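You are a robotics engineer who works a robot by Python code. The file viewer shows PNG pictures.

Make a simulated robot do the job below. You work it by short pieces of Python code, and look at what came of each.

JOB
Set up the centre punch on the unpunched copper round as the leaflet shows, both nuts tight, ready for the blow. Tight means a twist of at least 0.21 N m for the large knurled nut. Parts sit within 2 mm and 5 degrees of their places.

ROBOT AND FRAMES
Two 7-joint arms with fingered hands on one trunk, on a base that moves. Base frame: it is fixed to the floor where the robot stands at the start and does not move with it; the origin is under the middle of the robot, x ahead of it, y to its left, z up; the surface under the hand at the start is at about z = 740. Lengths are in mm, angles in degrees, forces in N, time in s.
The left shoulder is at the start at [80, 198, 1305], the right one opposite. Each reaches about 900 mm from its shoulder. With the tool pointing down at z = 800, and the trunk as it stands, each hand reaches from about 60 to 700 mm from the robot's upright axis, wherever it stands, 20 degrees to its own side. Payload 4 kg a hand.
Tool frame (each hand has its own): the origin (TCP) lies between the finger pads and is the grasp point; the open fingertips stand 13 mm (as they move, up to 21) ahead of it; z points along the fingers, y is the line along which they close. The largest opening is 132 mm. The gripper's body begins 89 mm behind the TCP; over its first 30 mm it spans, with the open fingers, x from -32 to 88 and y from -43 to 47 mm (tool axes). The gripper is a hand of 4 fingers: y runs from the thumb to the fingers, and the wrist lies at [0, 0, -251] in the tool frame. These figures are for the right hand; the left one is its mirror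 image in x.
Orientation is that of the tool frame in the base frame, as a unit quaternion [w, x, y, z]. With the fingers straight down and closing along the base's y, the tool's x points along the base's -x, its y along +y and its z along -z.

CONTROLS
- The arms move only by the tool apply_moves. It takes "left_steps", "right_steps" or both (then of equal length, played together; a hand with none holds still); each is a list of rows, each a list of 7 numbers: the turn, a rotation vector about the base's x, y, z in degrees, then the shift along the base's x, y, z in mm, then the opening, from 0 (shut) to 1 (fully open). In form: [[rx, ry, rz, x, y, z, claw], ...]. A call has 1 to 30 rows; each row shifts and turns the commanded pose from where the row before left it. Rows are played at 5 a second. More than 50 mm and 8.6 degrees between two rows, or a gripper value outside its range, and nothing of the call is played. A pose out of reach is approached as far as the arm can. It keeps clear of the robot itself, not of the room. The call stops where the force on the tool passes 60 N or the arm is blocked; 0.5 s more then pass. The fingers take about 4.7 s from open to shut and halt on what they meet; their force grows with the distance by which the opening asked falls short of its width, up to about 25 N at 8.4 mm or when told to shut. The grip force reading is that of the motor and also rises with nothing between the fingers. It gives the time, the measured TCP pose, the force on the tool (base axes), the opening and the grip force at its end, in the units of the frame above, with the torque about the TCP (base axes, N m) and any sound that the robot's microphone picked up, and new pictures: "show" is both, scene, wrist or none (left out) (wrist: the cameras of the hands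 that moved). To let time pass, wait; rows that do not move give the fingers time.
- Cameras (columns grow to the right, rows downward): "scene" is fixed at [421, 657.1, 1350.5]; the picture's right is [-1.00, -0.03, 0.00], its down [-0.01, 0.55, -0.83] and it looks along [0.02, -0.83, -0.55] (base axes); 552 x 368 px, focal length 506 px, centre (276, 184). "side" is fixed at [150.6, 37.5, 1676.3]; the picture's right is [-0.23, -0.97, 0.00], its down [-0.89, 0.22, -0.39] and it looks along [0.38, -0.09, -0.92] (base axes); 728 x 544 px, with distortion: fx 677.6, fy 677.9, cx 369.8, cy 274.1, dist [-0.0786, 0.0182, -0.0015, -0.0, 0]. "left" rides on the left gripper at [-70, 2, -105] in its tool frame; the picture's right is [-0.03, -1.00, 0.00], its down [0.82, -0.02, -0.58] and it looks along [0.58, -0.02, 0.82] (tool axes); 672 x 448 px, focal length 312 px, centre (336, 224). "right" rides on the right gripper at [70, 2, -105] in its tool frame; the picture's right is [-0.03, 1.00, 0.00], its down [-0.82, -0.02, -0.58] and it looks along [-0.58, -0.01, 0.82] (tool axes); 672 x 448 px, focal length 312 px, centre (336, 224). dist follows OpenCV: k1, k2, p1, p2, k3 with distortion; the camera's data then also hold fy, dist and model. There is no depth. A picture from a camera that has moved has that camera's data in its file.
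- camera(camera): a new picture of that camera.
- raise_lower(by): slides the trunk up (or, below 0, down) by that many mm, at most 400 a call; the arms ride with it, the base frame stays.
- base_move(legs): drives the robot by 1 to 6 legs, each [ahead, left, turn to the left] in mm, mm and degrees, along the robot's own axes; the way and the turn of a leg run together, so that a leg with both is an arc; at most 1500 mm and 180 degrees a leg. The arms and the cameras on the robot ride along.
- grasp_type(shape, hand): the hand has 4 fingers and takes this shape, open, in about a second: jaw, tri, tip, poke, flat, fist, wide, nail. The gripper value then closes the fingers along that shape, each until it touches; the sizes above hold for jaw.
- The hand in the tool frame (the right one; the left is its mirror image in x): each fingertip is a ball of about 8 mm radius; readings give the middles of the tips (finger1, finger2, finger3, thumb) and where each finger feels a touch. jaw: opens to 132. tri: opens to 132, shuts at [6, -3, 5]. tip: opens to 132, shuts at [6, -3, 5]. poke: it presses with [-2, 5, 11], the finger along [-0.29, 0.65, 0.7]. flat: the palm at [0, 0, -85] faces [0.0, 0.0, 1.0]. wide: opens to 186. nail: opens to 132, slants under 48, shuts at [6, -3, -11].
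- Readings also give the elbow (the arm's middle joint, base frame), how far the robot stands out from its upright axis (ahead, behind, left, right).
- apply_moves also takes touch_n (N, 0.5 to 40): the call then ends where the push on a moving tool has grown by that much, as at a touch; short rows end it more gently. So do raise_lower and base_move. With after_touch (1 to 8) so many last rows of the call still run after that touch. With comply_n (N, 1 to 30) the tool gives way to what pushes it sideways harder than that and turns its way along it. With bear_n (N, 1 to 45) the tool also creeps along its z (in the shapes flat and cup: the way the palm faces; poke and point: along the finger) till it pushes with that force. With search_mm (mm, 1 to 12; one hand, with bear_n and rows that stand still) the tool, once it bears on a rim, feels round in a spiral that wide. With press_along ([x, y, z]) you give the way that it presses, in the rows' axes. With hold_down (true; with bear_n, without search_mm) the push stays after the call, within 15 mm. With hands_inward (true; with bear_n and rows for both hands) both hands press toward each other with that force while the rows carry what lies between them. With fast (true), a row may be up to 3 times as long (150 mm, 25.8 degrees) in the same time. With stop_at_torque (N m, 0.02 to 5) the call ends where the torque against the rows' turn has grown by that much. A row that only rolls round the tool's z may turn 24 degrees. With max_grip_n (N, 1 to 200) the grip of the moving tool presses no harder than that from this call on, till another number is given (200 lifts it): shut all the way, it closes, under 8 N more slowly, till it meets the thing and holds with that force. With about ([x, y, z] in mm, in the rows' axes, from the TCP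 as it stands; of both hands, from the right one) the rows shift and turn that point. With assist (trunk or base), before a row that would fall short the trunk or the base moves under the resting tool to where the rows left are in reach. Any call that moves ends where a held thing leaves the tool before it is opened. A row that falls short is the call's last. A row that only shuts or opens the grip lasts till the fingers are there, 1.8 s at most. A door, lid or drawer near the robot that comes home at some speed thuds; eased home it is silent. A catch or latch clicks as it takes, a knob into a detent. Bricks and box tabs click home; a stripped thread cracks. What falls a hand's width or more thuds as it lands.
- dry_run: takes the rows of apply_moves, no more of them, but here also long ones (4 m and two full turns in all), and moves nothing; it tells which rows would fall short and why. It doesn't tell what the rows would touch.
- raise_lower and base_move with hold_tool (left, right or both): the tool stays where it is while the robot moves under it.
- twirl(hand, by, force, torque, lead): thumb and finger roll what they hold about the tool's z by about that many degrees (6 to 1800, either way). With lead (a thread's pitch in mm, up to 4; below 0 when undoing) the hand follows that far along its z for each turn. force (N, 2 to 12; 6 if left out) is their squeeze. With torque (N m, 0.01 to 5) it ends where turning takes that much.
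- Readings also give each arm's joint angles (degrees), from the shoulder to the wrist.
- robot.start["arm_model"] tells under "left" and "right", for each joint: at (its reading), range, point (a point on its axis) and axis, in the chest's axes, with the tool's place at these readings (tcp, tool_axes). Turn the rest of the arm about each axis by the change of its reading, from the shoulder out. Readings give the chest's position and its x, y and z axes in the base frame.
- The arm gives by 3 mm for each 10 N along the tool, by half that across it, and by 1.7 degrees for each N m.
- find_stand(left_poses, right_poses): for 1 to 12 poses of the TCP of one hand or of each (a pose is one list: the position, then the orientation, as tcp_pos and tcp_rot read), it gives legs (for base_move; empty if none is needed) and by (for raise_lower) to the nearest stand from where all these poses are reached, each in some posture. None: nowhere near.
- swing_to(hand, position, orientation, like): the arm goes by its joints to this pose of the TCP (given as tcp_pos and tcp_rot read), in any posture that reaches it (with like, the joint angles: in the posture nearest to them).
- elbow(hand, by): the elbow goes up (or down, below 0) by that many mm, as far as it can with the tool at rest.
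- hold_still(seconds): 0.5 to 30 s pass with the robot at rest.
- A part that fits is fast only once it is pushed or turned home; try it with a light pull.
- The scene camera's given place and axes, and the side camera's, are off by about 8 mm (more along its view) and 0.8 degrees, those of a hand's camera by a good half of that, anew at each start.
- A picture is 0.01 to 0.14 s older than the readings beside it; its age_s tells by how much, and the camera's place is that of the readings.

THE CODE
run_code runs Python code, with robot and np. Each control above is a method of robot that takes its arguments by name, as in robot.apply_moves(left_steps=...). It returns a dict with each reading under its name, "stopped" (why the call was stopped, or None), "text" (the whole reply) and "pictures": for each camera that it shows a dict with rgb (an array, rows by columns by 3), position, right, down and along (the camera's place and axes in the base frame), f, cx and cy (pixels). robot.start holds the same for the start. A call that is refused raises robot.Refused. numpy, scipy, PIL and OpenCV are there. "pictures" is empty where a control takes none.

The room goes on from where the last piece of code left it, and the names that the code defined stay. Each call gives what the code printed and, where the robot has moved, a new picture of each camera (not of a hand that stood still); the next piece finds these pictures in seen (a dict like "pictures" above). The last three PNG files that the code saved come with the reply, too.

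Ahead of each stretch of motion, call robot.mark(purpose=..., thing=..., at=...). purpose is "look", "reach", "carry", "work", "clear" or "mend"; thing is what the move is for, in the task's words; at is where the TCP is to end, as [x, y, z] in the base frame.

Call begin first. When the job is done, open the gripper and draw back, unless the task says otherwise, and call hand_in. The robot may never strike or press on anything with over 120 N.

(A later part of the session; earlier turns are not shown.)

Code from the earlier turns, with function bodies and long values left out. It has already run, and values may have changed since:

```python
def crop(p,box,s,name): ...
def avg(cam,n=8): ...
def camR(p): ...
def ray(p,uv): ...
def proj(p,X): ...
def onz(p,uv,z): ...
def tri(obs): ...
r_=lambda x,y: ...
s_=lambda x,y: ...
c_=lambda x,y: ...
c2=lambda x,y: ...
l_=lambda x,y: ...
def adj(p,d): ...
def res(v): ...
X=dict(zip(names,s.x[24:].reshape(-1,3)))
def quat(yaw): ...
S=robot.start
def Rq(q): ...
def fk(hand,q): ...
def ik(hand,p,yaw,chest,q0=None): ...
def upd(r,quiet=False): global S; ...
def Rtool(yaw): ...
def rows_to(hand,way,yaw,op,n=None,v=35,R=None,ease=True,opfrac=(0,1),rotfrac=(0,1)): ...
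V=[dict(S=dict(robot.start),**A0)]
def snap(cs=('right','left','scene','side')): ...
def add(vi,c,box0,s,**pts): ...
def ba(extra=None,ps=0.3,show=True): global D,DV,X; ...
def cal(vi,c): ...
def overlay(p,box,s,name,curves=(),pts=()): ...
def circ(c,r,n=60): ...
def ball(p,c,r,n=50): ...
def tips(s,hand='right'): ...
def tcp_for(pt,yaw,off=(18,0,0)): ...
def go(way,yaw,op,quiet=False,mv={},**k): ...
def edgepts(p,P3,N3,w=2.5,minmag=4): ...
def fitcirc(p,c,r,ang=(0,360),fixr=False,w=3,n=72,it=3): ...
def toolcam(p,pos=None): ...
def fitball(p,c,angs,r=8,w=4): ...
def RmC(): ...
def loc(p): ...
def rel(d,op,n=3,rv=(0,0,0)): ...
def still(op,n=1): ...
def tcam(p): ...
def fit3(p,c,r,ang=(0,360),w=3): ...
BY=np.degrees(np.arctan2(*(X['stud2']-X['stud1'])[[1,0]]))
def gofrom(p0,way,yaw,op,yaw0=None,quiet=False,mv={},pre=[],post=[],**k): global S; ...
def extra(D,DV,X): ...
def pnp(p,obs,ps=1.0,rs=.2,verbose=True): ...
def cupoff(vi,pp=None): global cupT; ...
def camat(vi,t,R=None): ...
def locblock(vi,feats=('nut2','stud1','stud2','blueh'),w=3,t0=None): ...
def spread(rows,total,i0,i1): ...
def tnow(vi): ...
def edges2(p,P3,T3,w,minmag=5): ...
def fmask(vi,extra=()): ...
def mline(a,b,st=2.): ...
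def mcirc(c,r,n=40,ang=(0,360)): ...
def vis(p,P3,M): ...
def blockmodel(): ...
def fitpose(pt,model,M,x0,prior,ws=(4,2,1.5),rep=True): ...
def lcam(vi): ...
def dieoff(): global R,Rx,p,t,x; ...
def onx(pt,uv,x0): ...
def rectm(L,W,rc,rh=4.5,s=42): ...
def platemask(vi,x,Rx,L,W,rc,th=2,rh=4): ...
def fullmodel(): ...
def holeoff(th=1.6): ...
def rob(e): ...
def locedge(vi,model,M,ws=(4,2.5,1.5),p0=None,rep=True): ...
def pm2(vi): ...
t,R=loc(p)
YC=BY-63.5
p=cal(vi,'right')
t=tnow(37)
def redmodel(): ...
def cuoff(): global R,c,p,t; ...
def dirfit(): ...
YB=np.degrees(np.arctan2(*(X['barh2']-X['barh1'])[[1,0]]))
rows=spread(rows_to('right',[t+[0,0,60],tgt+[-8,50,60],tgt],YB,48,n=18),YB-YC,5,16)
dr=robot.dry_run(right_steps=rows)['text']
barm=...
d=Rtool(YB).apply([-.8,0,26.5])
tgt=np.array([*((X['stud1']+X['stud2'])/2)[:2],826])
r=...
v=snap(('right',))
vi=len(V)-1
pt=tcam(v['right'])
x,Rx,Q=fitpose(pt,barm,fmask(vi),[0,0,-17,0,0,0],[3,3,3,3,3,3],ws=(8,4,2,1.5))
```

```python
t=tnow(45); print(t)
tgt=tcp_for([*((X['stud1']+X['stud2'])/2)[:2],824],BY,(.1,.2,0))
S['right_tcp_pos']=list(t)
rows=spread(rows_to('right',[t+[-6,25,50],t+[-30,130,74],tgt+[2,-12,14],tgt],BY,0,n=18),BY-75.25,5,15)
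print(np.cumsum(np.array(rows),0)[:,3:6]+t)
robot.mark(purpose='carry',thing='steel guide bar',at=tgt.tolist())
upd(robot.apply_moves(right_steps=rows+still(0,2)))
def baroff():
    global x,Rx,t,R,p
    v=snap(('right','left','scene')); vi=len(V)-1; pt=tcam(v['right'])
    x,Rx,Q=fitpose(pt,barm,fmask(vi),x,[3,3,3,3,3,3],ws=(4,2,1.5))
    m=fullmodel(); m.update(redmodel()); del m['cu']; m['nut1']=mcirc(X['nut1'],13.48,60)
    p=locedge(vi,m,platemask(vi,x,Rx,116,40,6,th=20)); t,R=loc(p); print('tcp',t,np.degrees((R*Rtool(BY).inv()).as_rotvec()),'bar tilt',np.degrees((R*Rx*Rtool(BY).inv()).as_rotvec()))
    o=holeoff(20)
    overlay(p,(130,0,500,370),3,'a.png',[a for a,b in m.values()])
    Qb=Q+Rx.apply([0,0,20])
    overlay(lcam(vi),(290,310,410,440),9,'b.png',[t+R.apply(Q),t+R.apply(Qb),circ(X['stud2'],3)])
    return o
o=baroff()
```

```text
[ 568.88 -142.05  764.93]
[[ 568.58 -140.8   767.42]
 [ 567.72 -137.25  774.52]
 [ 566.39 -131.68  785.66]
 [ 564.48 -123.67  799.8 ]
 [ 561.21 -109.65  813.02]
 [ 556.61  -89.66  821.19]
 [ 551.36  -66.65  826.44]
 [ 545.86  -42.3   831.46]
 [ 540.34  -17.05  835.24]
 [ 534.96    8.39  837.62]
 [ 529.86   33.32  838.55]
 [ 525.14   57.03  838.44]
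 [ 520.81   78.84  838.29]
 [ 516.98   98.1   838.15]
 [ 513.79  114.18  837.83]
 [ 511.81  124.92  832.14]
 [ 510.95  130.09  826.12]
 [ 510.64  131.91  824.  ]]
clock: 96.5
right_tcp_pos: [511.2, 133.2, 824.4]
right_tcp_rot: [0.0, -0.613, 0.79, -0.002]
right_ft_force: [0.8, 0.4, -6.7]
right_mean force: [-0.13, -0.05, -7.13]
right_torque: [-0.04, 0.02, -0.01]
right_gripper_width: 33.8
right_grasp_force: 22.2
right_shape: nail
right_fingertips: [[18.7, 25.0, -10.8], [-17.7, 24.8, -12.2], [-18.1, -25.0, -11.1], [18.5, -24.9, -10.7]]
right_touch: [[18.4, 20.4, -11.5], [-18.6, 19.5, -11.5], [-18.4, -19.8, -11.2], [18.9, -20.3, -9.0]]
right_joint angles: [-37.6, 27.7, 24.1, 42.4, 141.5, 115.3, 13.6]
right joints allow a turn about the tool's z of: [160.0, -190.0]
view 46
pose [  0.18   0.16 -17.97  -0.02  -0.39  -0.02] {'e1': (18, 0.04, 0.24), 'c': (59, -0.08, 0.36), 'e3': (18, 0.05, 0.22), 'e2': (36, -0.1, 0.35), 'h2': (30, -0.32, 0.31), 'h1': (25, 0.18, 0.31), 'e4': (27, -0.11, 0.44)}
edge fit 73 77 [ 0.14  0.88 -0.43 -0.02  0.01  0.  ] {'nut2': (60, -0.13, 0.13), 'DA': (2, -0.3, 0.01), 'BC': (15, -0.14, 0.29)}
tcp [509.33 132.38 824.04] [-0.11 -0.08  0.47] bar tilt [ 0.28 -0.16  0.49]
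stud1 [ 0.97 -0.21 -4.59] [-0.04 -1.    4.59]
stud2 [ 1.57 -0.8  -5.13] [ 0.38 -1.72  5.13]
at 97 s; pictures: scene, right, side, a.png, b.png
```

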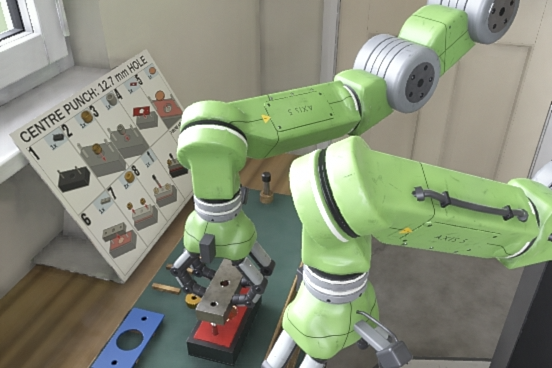

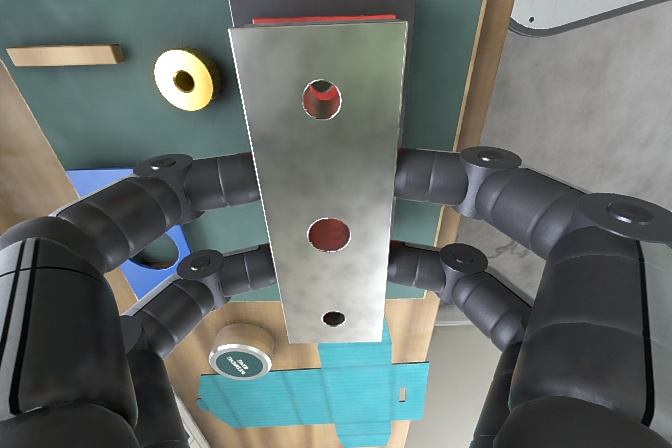

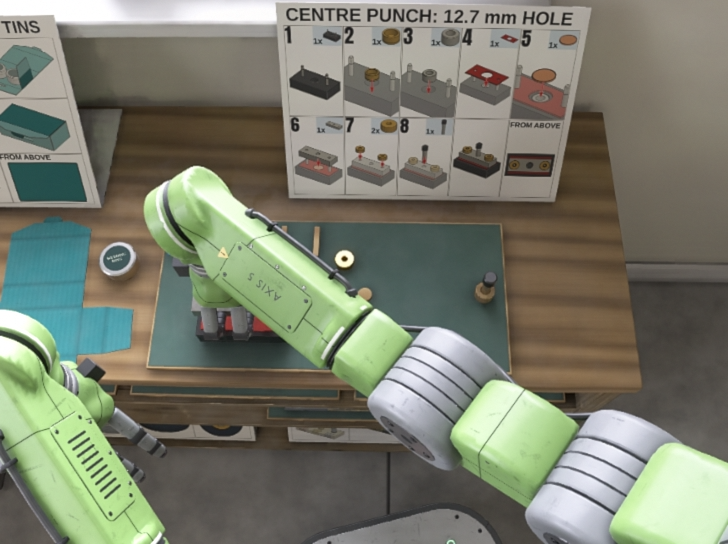

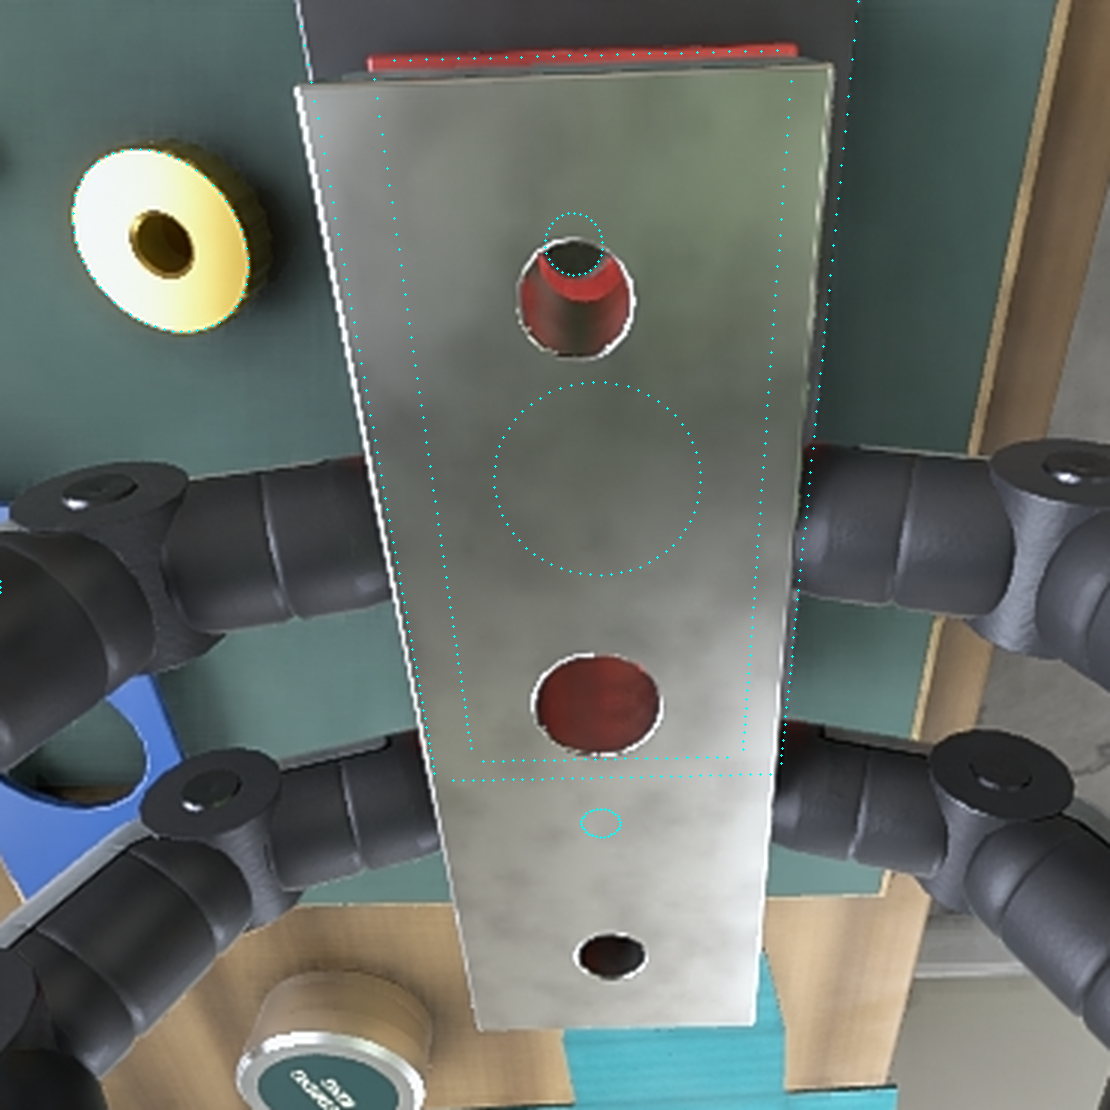

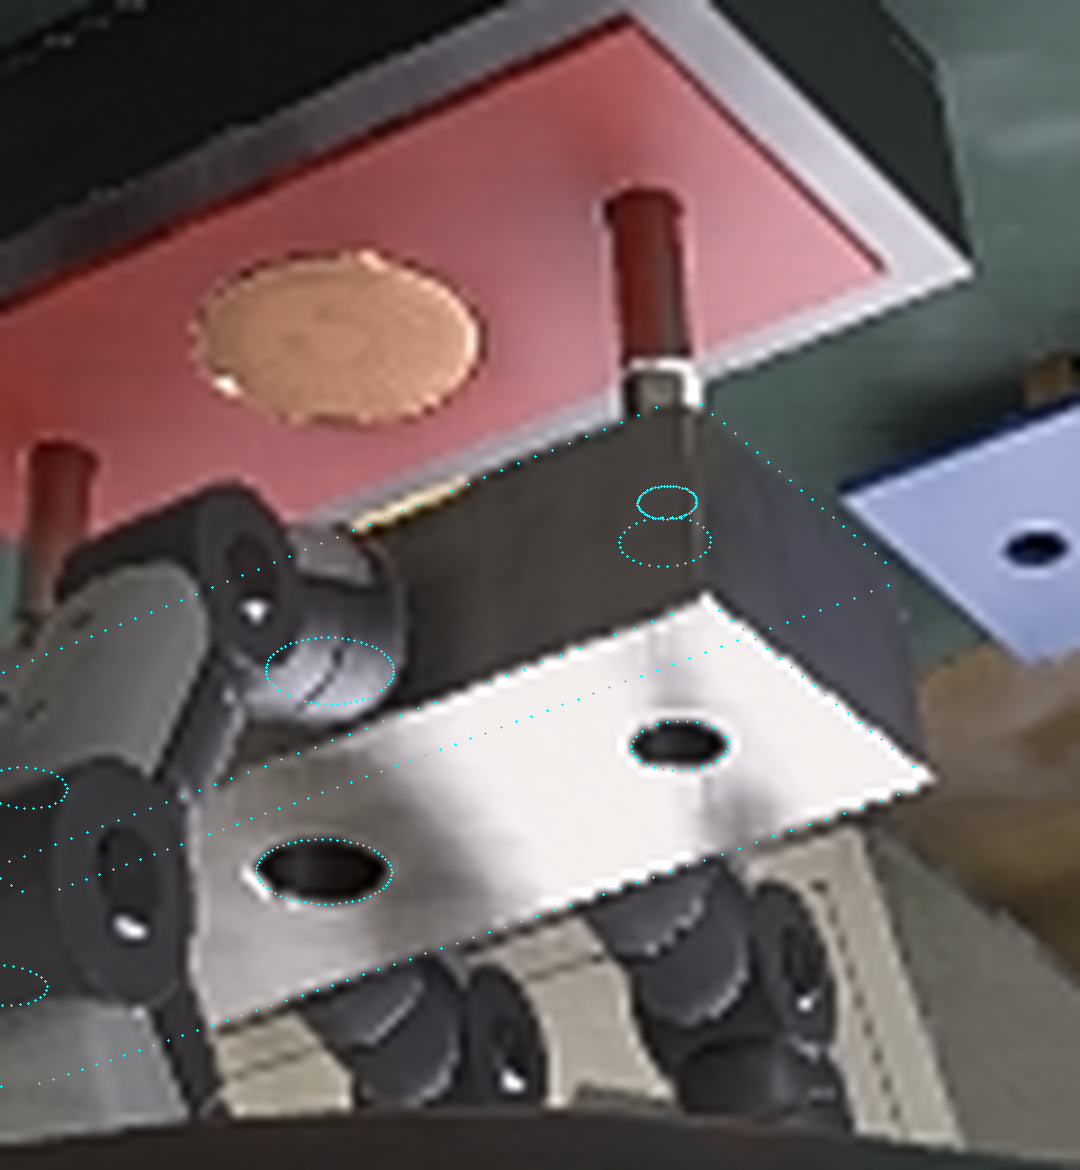

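```python
upd(robot.apply_moves(right_steps=rel([1.15,-.45,-3.5],0,3,rv=(-.2,.12,-.35))+still(0,1)))
o=baroff(); crop(V[-1]['right'],(295,70,355,130),12,'c.png')
```

```text
clock: 97.7
right_tcp_pos: [511.6, 131.9, 821.5]
right_tcp_rot: [-0.001, -0.611, 0.792, -0.002]
right_ft_force: [0.1, 0.1, -7.2]
right_torque: [0.0, 0.02, -0.04]
right_gripper_width: 33.8
right_grasp_force: 22.2
right_shape: nail
right_fingertips: [[18.7, 25.0, -10.8], [-17.7, 24.8, -12.2], [-18.1, -25.0, -11.1], [18.5, -24.9, -10.7]]
right_touch: [[18.5, 19.6, -11.2], [-18.4, 20.0, -10.6], [-18.2, -20.7, -11.0], [19.3, -20.2, -9.3]]
right_joint angles: [-37.6, 28.3, 23.3, 41.9, 141.9, 114.5, 14.5]
right joints allow a turn about the tool's z of: [160.0, -190.0]
view 47
pose [  0.19   0.16 -17.98   0.02  -0.39  -0.01] {'e1': (18, 0.03, 0.24), 'c': (60, -0.06, 0.35), 'e3': (18, 0.03, 0.25), 'e2': (36, -0.07, 0.33), 'h2': (30, -0.35, 0.31), 'h1': (24, 0.22, 0.42), 'e4': (27, -0.11, 0.47)}
edge fit 93 100 [-0.3  -0.06 -0.4   0.02 -0.03  0.04] {'nut2': (60, -0.12, 0.12), 'DA': (2, -0.06, 0.25), 'BC': (38, -0.01, 0.37)}
tcp [510.39 132.32 820.66] [-0.19 -0.   -0.03] bar tilt [ 0.18 -0.12 -0.02]
stud1 [ 0.27 -0.24 -1.3 ] [ 0.17 -0.32  1.3 ]
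stud2 [ 0.14 -0.64 -1.68] [ 0.59 -0.29  1.68]
at 98 s; pictures: scene, right, side, a.png, b.png, c.png
```

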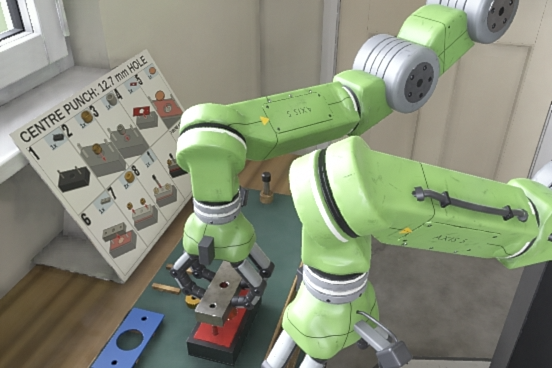

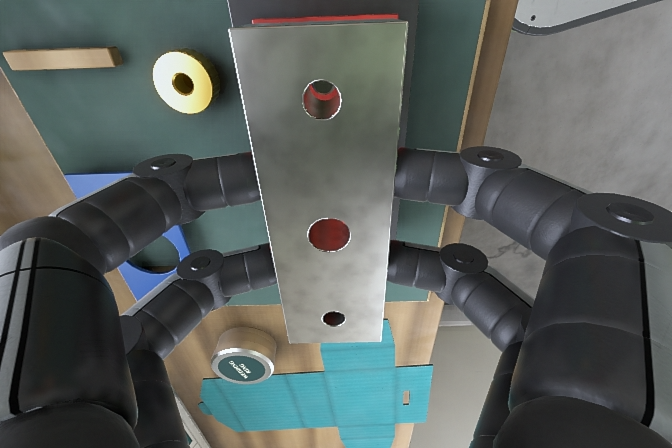

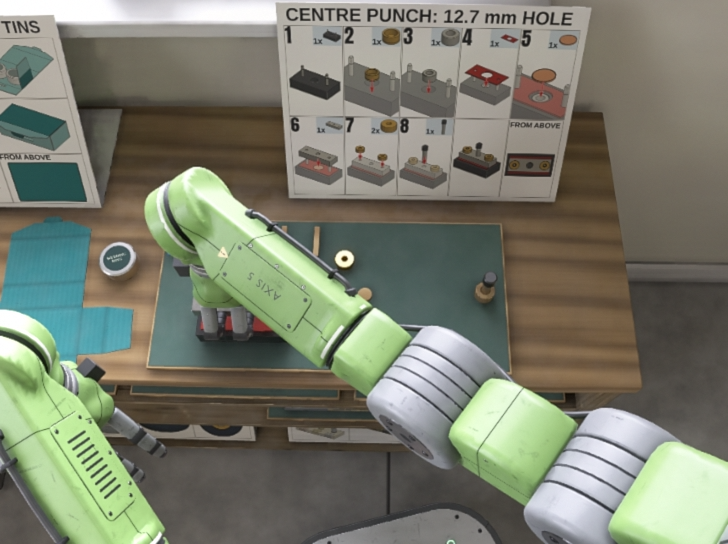

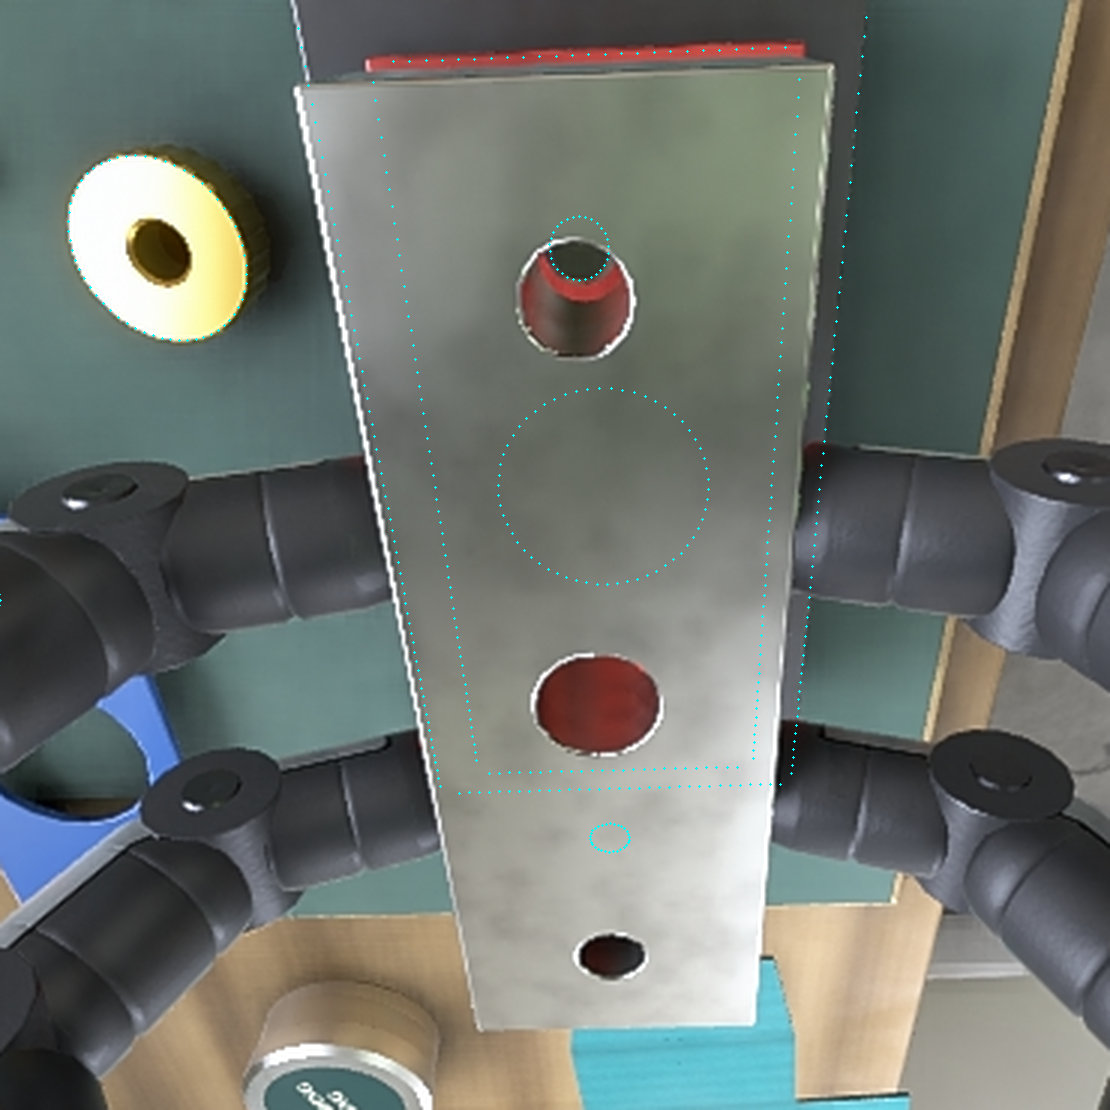

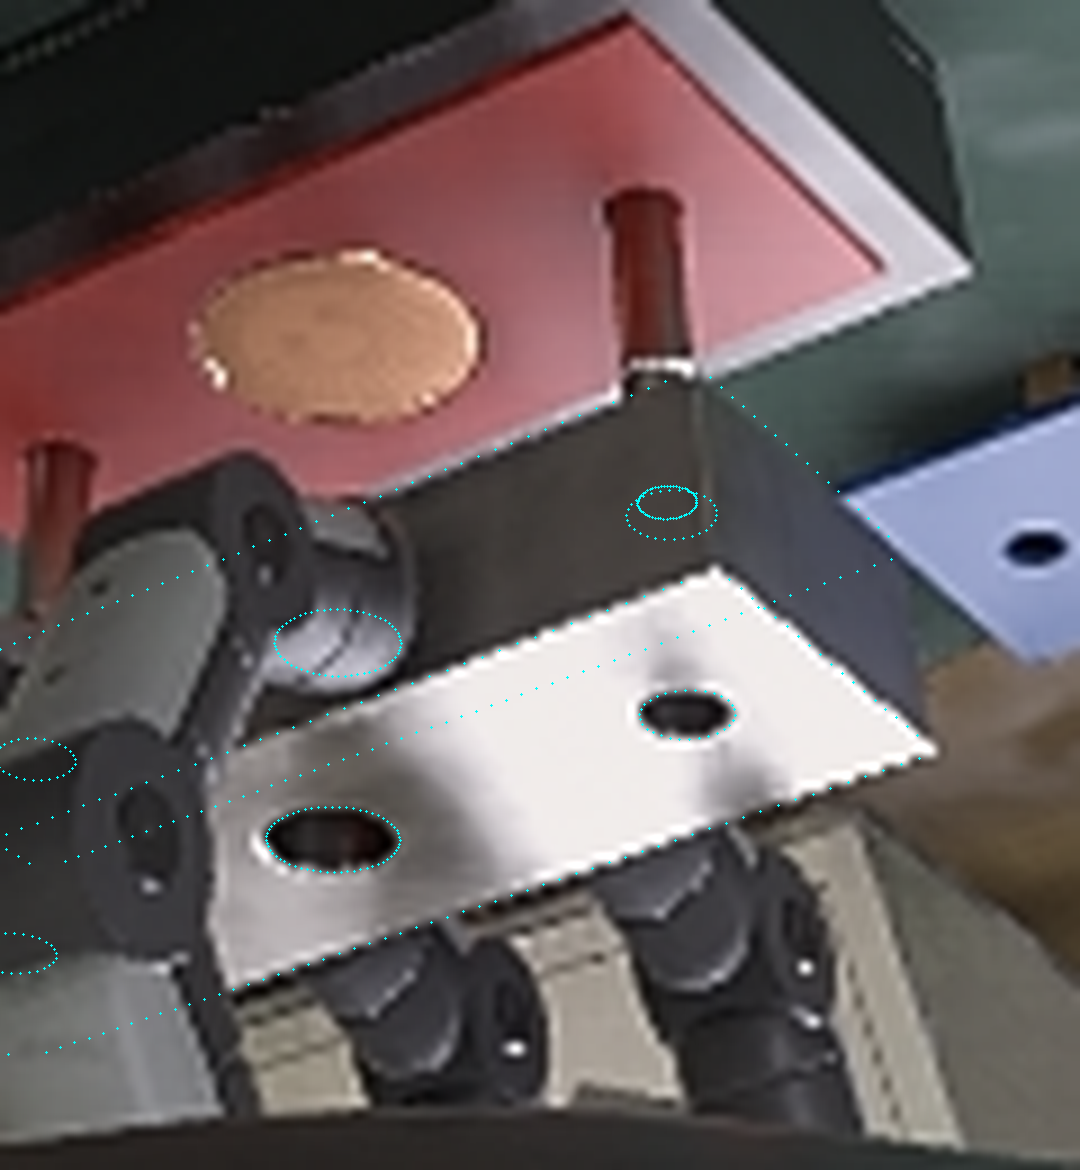

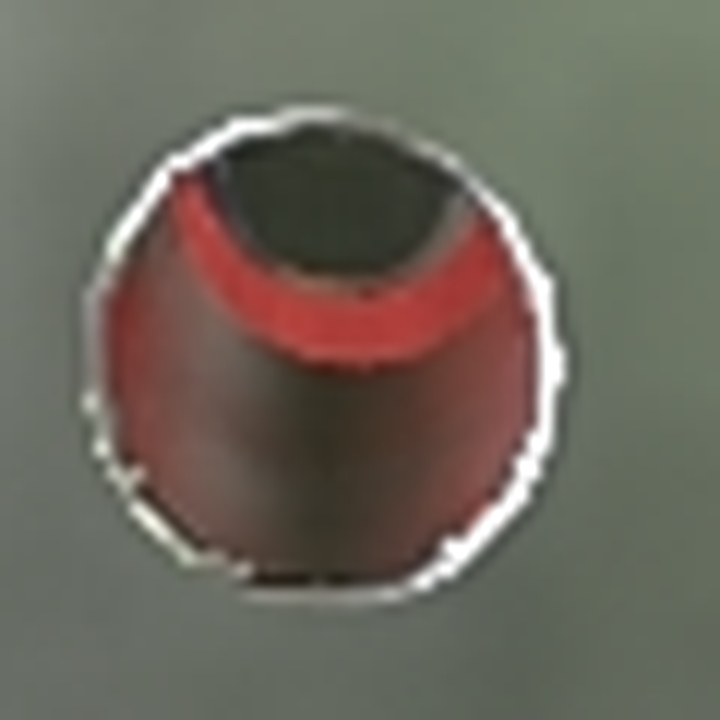

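```python
robot.mark(purpose='carry',thing='steel guide bar',at=[510.5,131.9,785])
r=upd(robot.apply_moves(right_steps=[[0,0,0,.1,-.4,-1,0],[0,0,0,0,0,-1.5,0],[0,0,0,0,0,-2,0]]+[[0,0,0,0,0,-2.8,0]]*10+[[0,0,0,0,0,-1.6,0]]*3+still(0,2),touch_n=6))
o=baroff(); crop(lcam(len(V)-1),(250,280,410,420),7,'c.png')
```

```text
clock: 100.0
right_tcp_pos: [511.5, 132.6, 805.4]
right_tcp_rot: [-0.001, -0.611, 0.792, -0.001]
right_ft_force: [-0.5, 0.8, -7.0]
right_torque: [0.01, -0.02, 0.0]
right_gripper_width: 34.0
right_grasp_force: 22.0
right_shape: nail
right_fingertips: [[18.7, 25.0, -10.8], [-17.7, 24.8, -12.2], [-18.1, -25.0, -11.1], [18.5, -24.9, -10.7]]
right_touch: [[17.7, 20.5, -11.2], [-17.9, 19.5, -10.9], [-18.8, -19.7, -10.5], [19.1, -20.0, -8.6]]
right_joint angles: [-37.5, 29.8, 20.4, 40.7, 143.9, 110.7, 16.4]
right joints allow a turn about the tool's z of: [150.0, -190.0]
stopped in row 9 (right hand): the force on the tool changed by as much as was asked; the commanded pose now lies on the row's line, as far along as the tool got
view 48
pose [  0.18   0.18 -18.01   0.11  -0.28  -0.03] {'e1': (18, -0.03, 0.23), 'c': (60, -0.09, 0.3), 'e3': (18, 0.05, 0.22), 'e2': (36, -0.09, 0.31), 'h2': (30, -0.22, 0.33), 'h1': (28, 0.11, 0.45), 'e4': (32, 0.01, 0.19)}
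edge fit 109 124 [ 0.49  0.28  0.14 -0.02 -0.01  0.1 ] {'nut2': (60, -0.11, 0.14), 'DA': (32, -0.29, 0.55), 'BC': (32, -0.06, 0.31)}
tcp [511.25 132.67 804.9 ] [-0.08  0.06 -0.1 ] bar tilt [ 0.16 -0.12 -0.07]
stud1 [-0.57 -0.58 14.41] [  0.7    0.4  -14.41]
stud2 [-0.77 -0.96 14.05] [  1.12   0.5  -14.05]
at 100 s; pictures: scene, right, side, a.png, b.png, c.png
```

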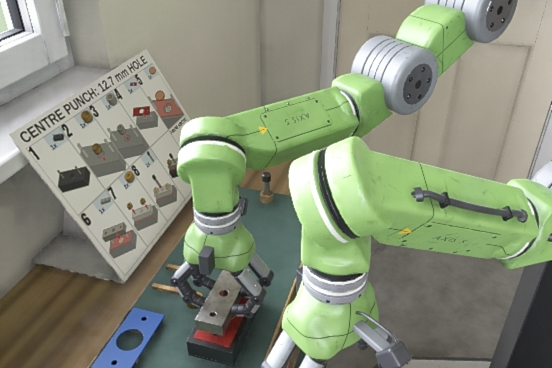

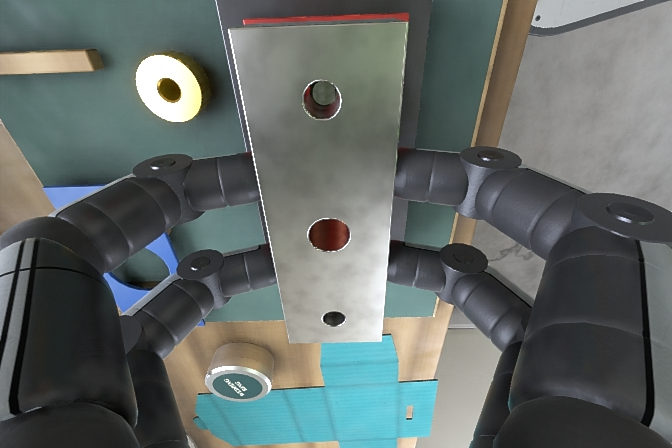

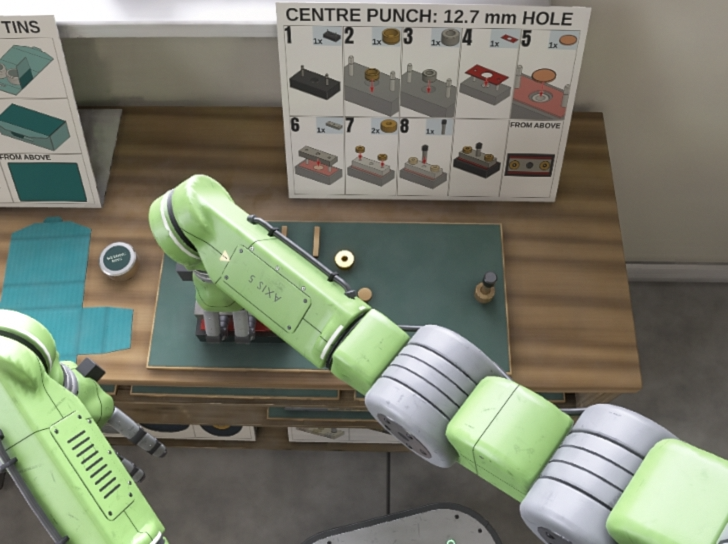

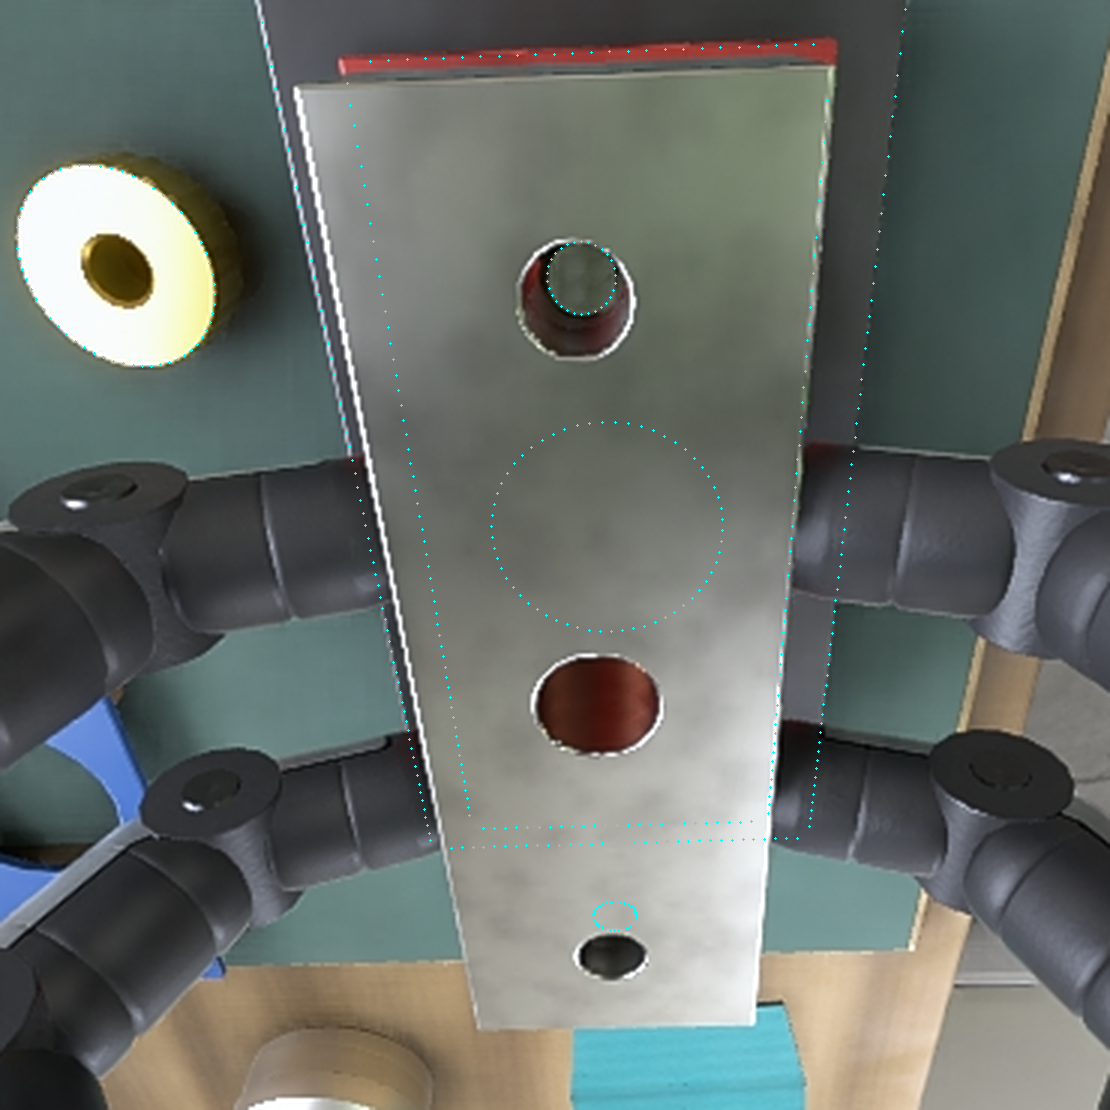

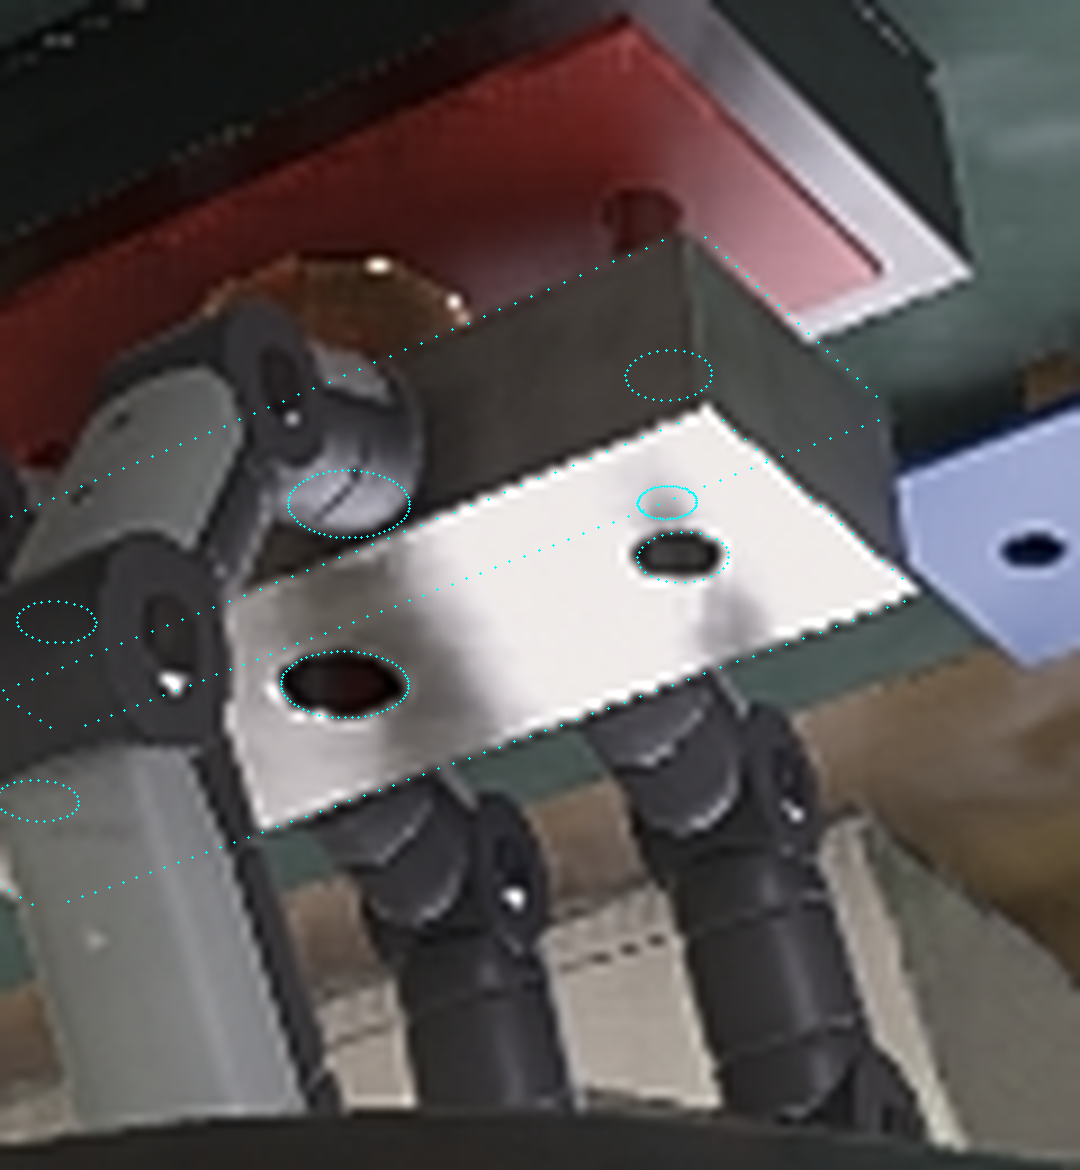

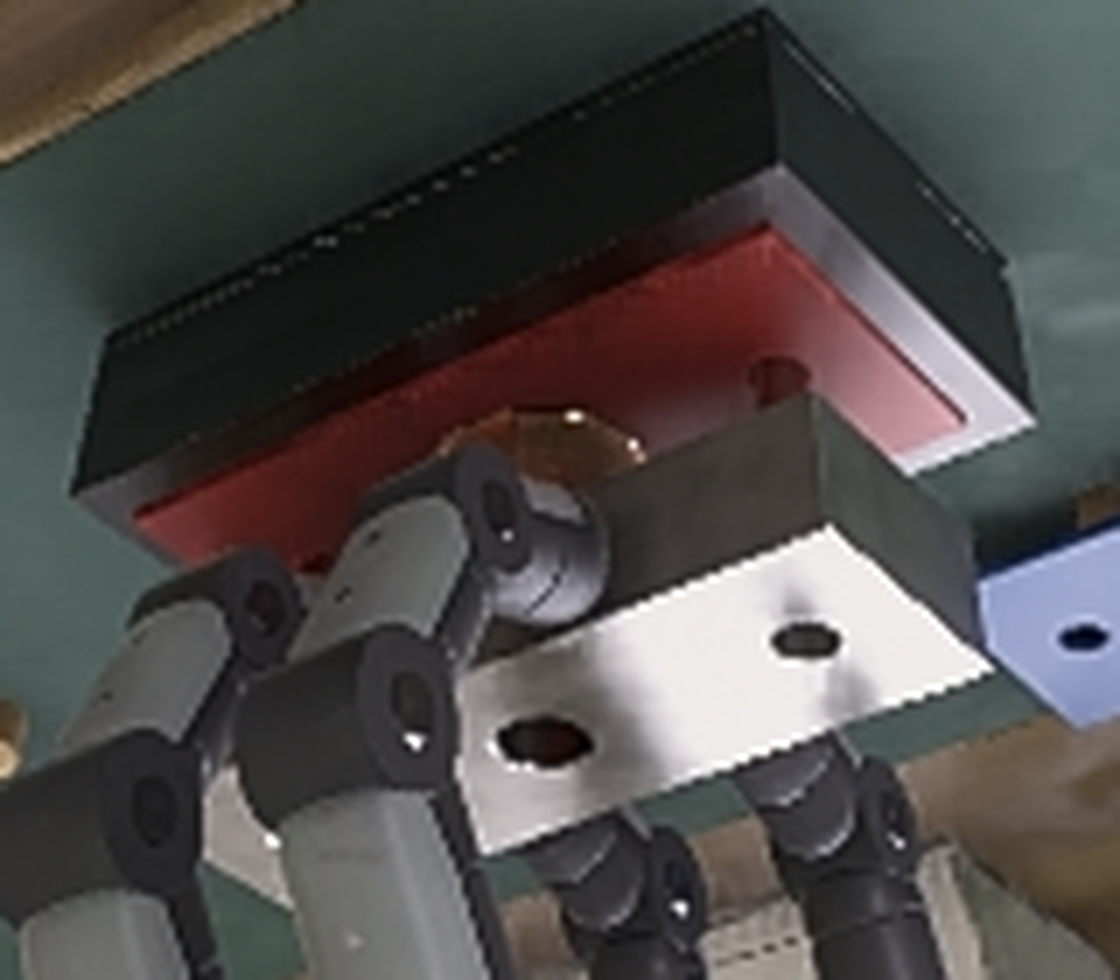

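```python
r=upd(robot.apply_moves(right_steps=[[0,0,0,-.7,-.7,0,0],[0,0,0,0,0,-.5,0],[0,0,0,0,0,-1.2,0],[0,0,0,0,0,-2,0]]+[[0,0,0,0,0,-2.8,0]]*5+[[0,0,0,0,0,-1.3,0]]*3+still(0,2),touch_n=6))
o=baroff(); crop(lcam(len(V)-1),(250,280,410,420),7,'c.png')
import os; os.remove('b.png')
```

```text
clock: 103.0
right_tcp_pos: [512.1, 131.6, 785.6]
right_tcp_rot: [-0.001, -0.611, 0.792, -0.002]
right_ft_force: [-0.7, 0.2, -0.9]
right_mean force: [-0.65, -0.38, -1.59]
right_torque: [0.03, -0.01, -0.04]
right_gripper_width: 34.2
right_grasp_force: 22.0
right_shape: nail
right_fingertips: [[18.7, 25.0, -10.8], [-17.7, 24.8, -12.2], [-18.1, -25.0, -11.1], [18.5, -24.9, -10.7]]
right_touch: [[17.8, 20.3, -10.8], [-18.1, 19.8, -11.8], [-17.8, -20.5, -11.1], [19.3, -18.9, -9.2]]
right_joint angles: [-37.5, 31.4, 16.9, 39.2, 146.3, 105.9, 18.7]
right joints allow a turn about the tool's z of: [150.0, -190.0]
view 49
pose [  0.17   0.23 -18.1    0.21  -0.38   0.03] {'e1': (18, 0.05, 0.25), 'c': (60, -0.11, 0.31), 'e3': (15, -0.06, 0.39), 'e2': (36, -0.02, 0.23), 'h2': (19, -0.17, 0.53), 'h1': (19, 0.15, 0.57), 'e4': (34, -0.17, 0.88)}
edge fit 149 189 [ 0.87 -1.09  0.26  0.06 -0.04 -0.03] {'BC': (29, -0.43, 0.34), 'DA': (35, 0.16, 0.47), 're2': (26, -0.92, 0.47), 'CD': (6, 0.3, 0.32), 's2': (30, -0.02, 0.14), 'nut2': (60, -0.12, 0.19)}
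tcp [510.75 131.77 784.89] [-0.25 -0.07 -0.11] bar tilt [ 0.07 -0.37 -0.15]
stud1 [-0.01  0.27 34.31] [ -0.26   0.08 -34.31]
stud2 [-0.32 -0.09 34.  ] [  0.16   0.29 -34.  ]
at 103 s; pictures: scene, right, side, a.png, c.png
```

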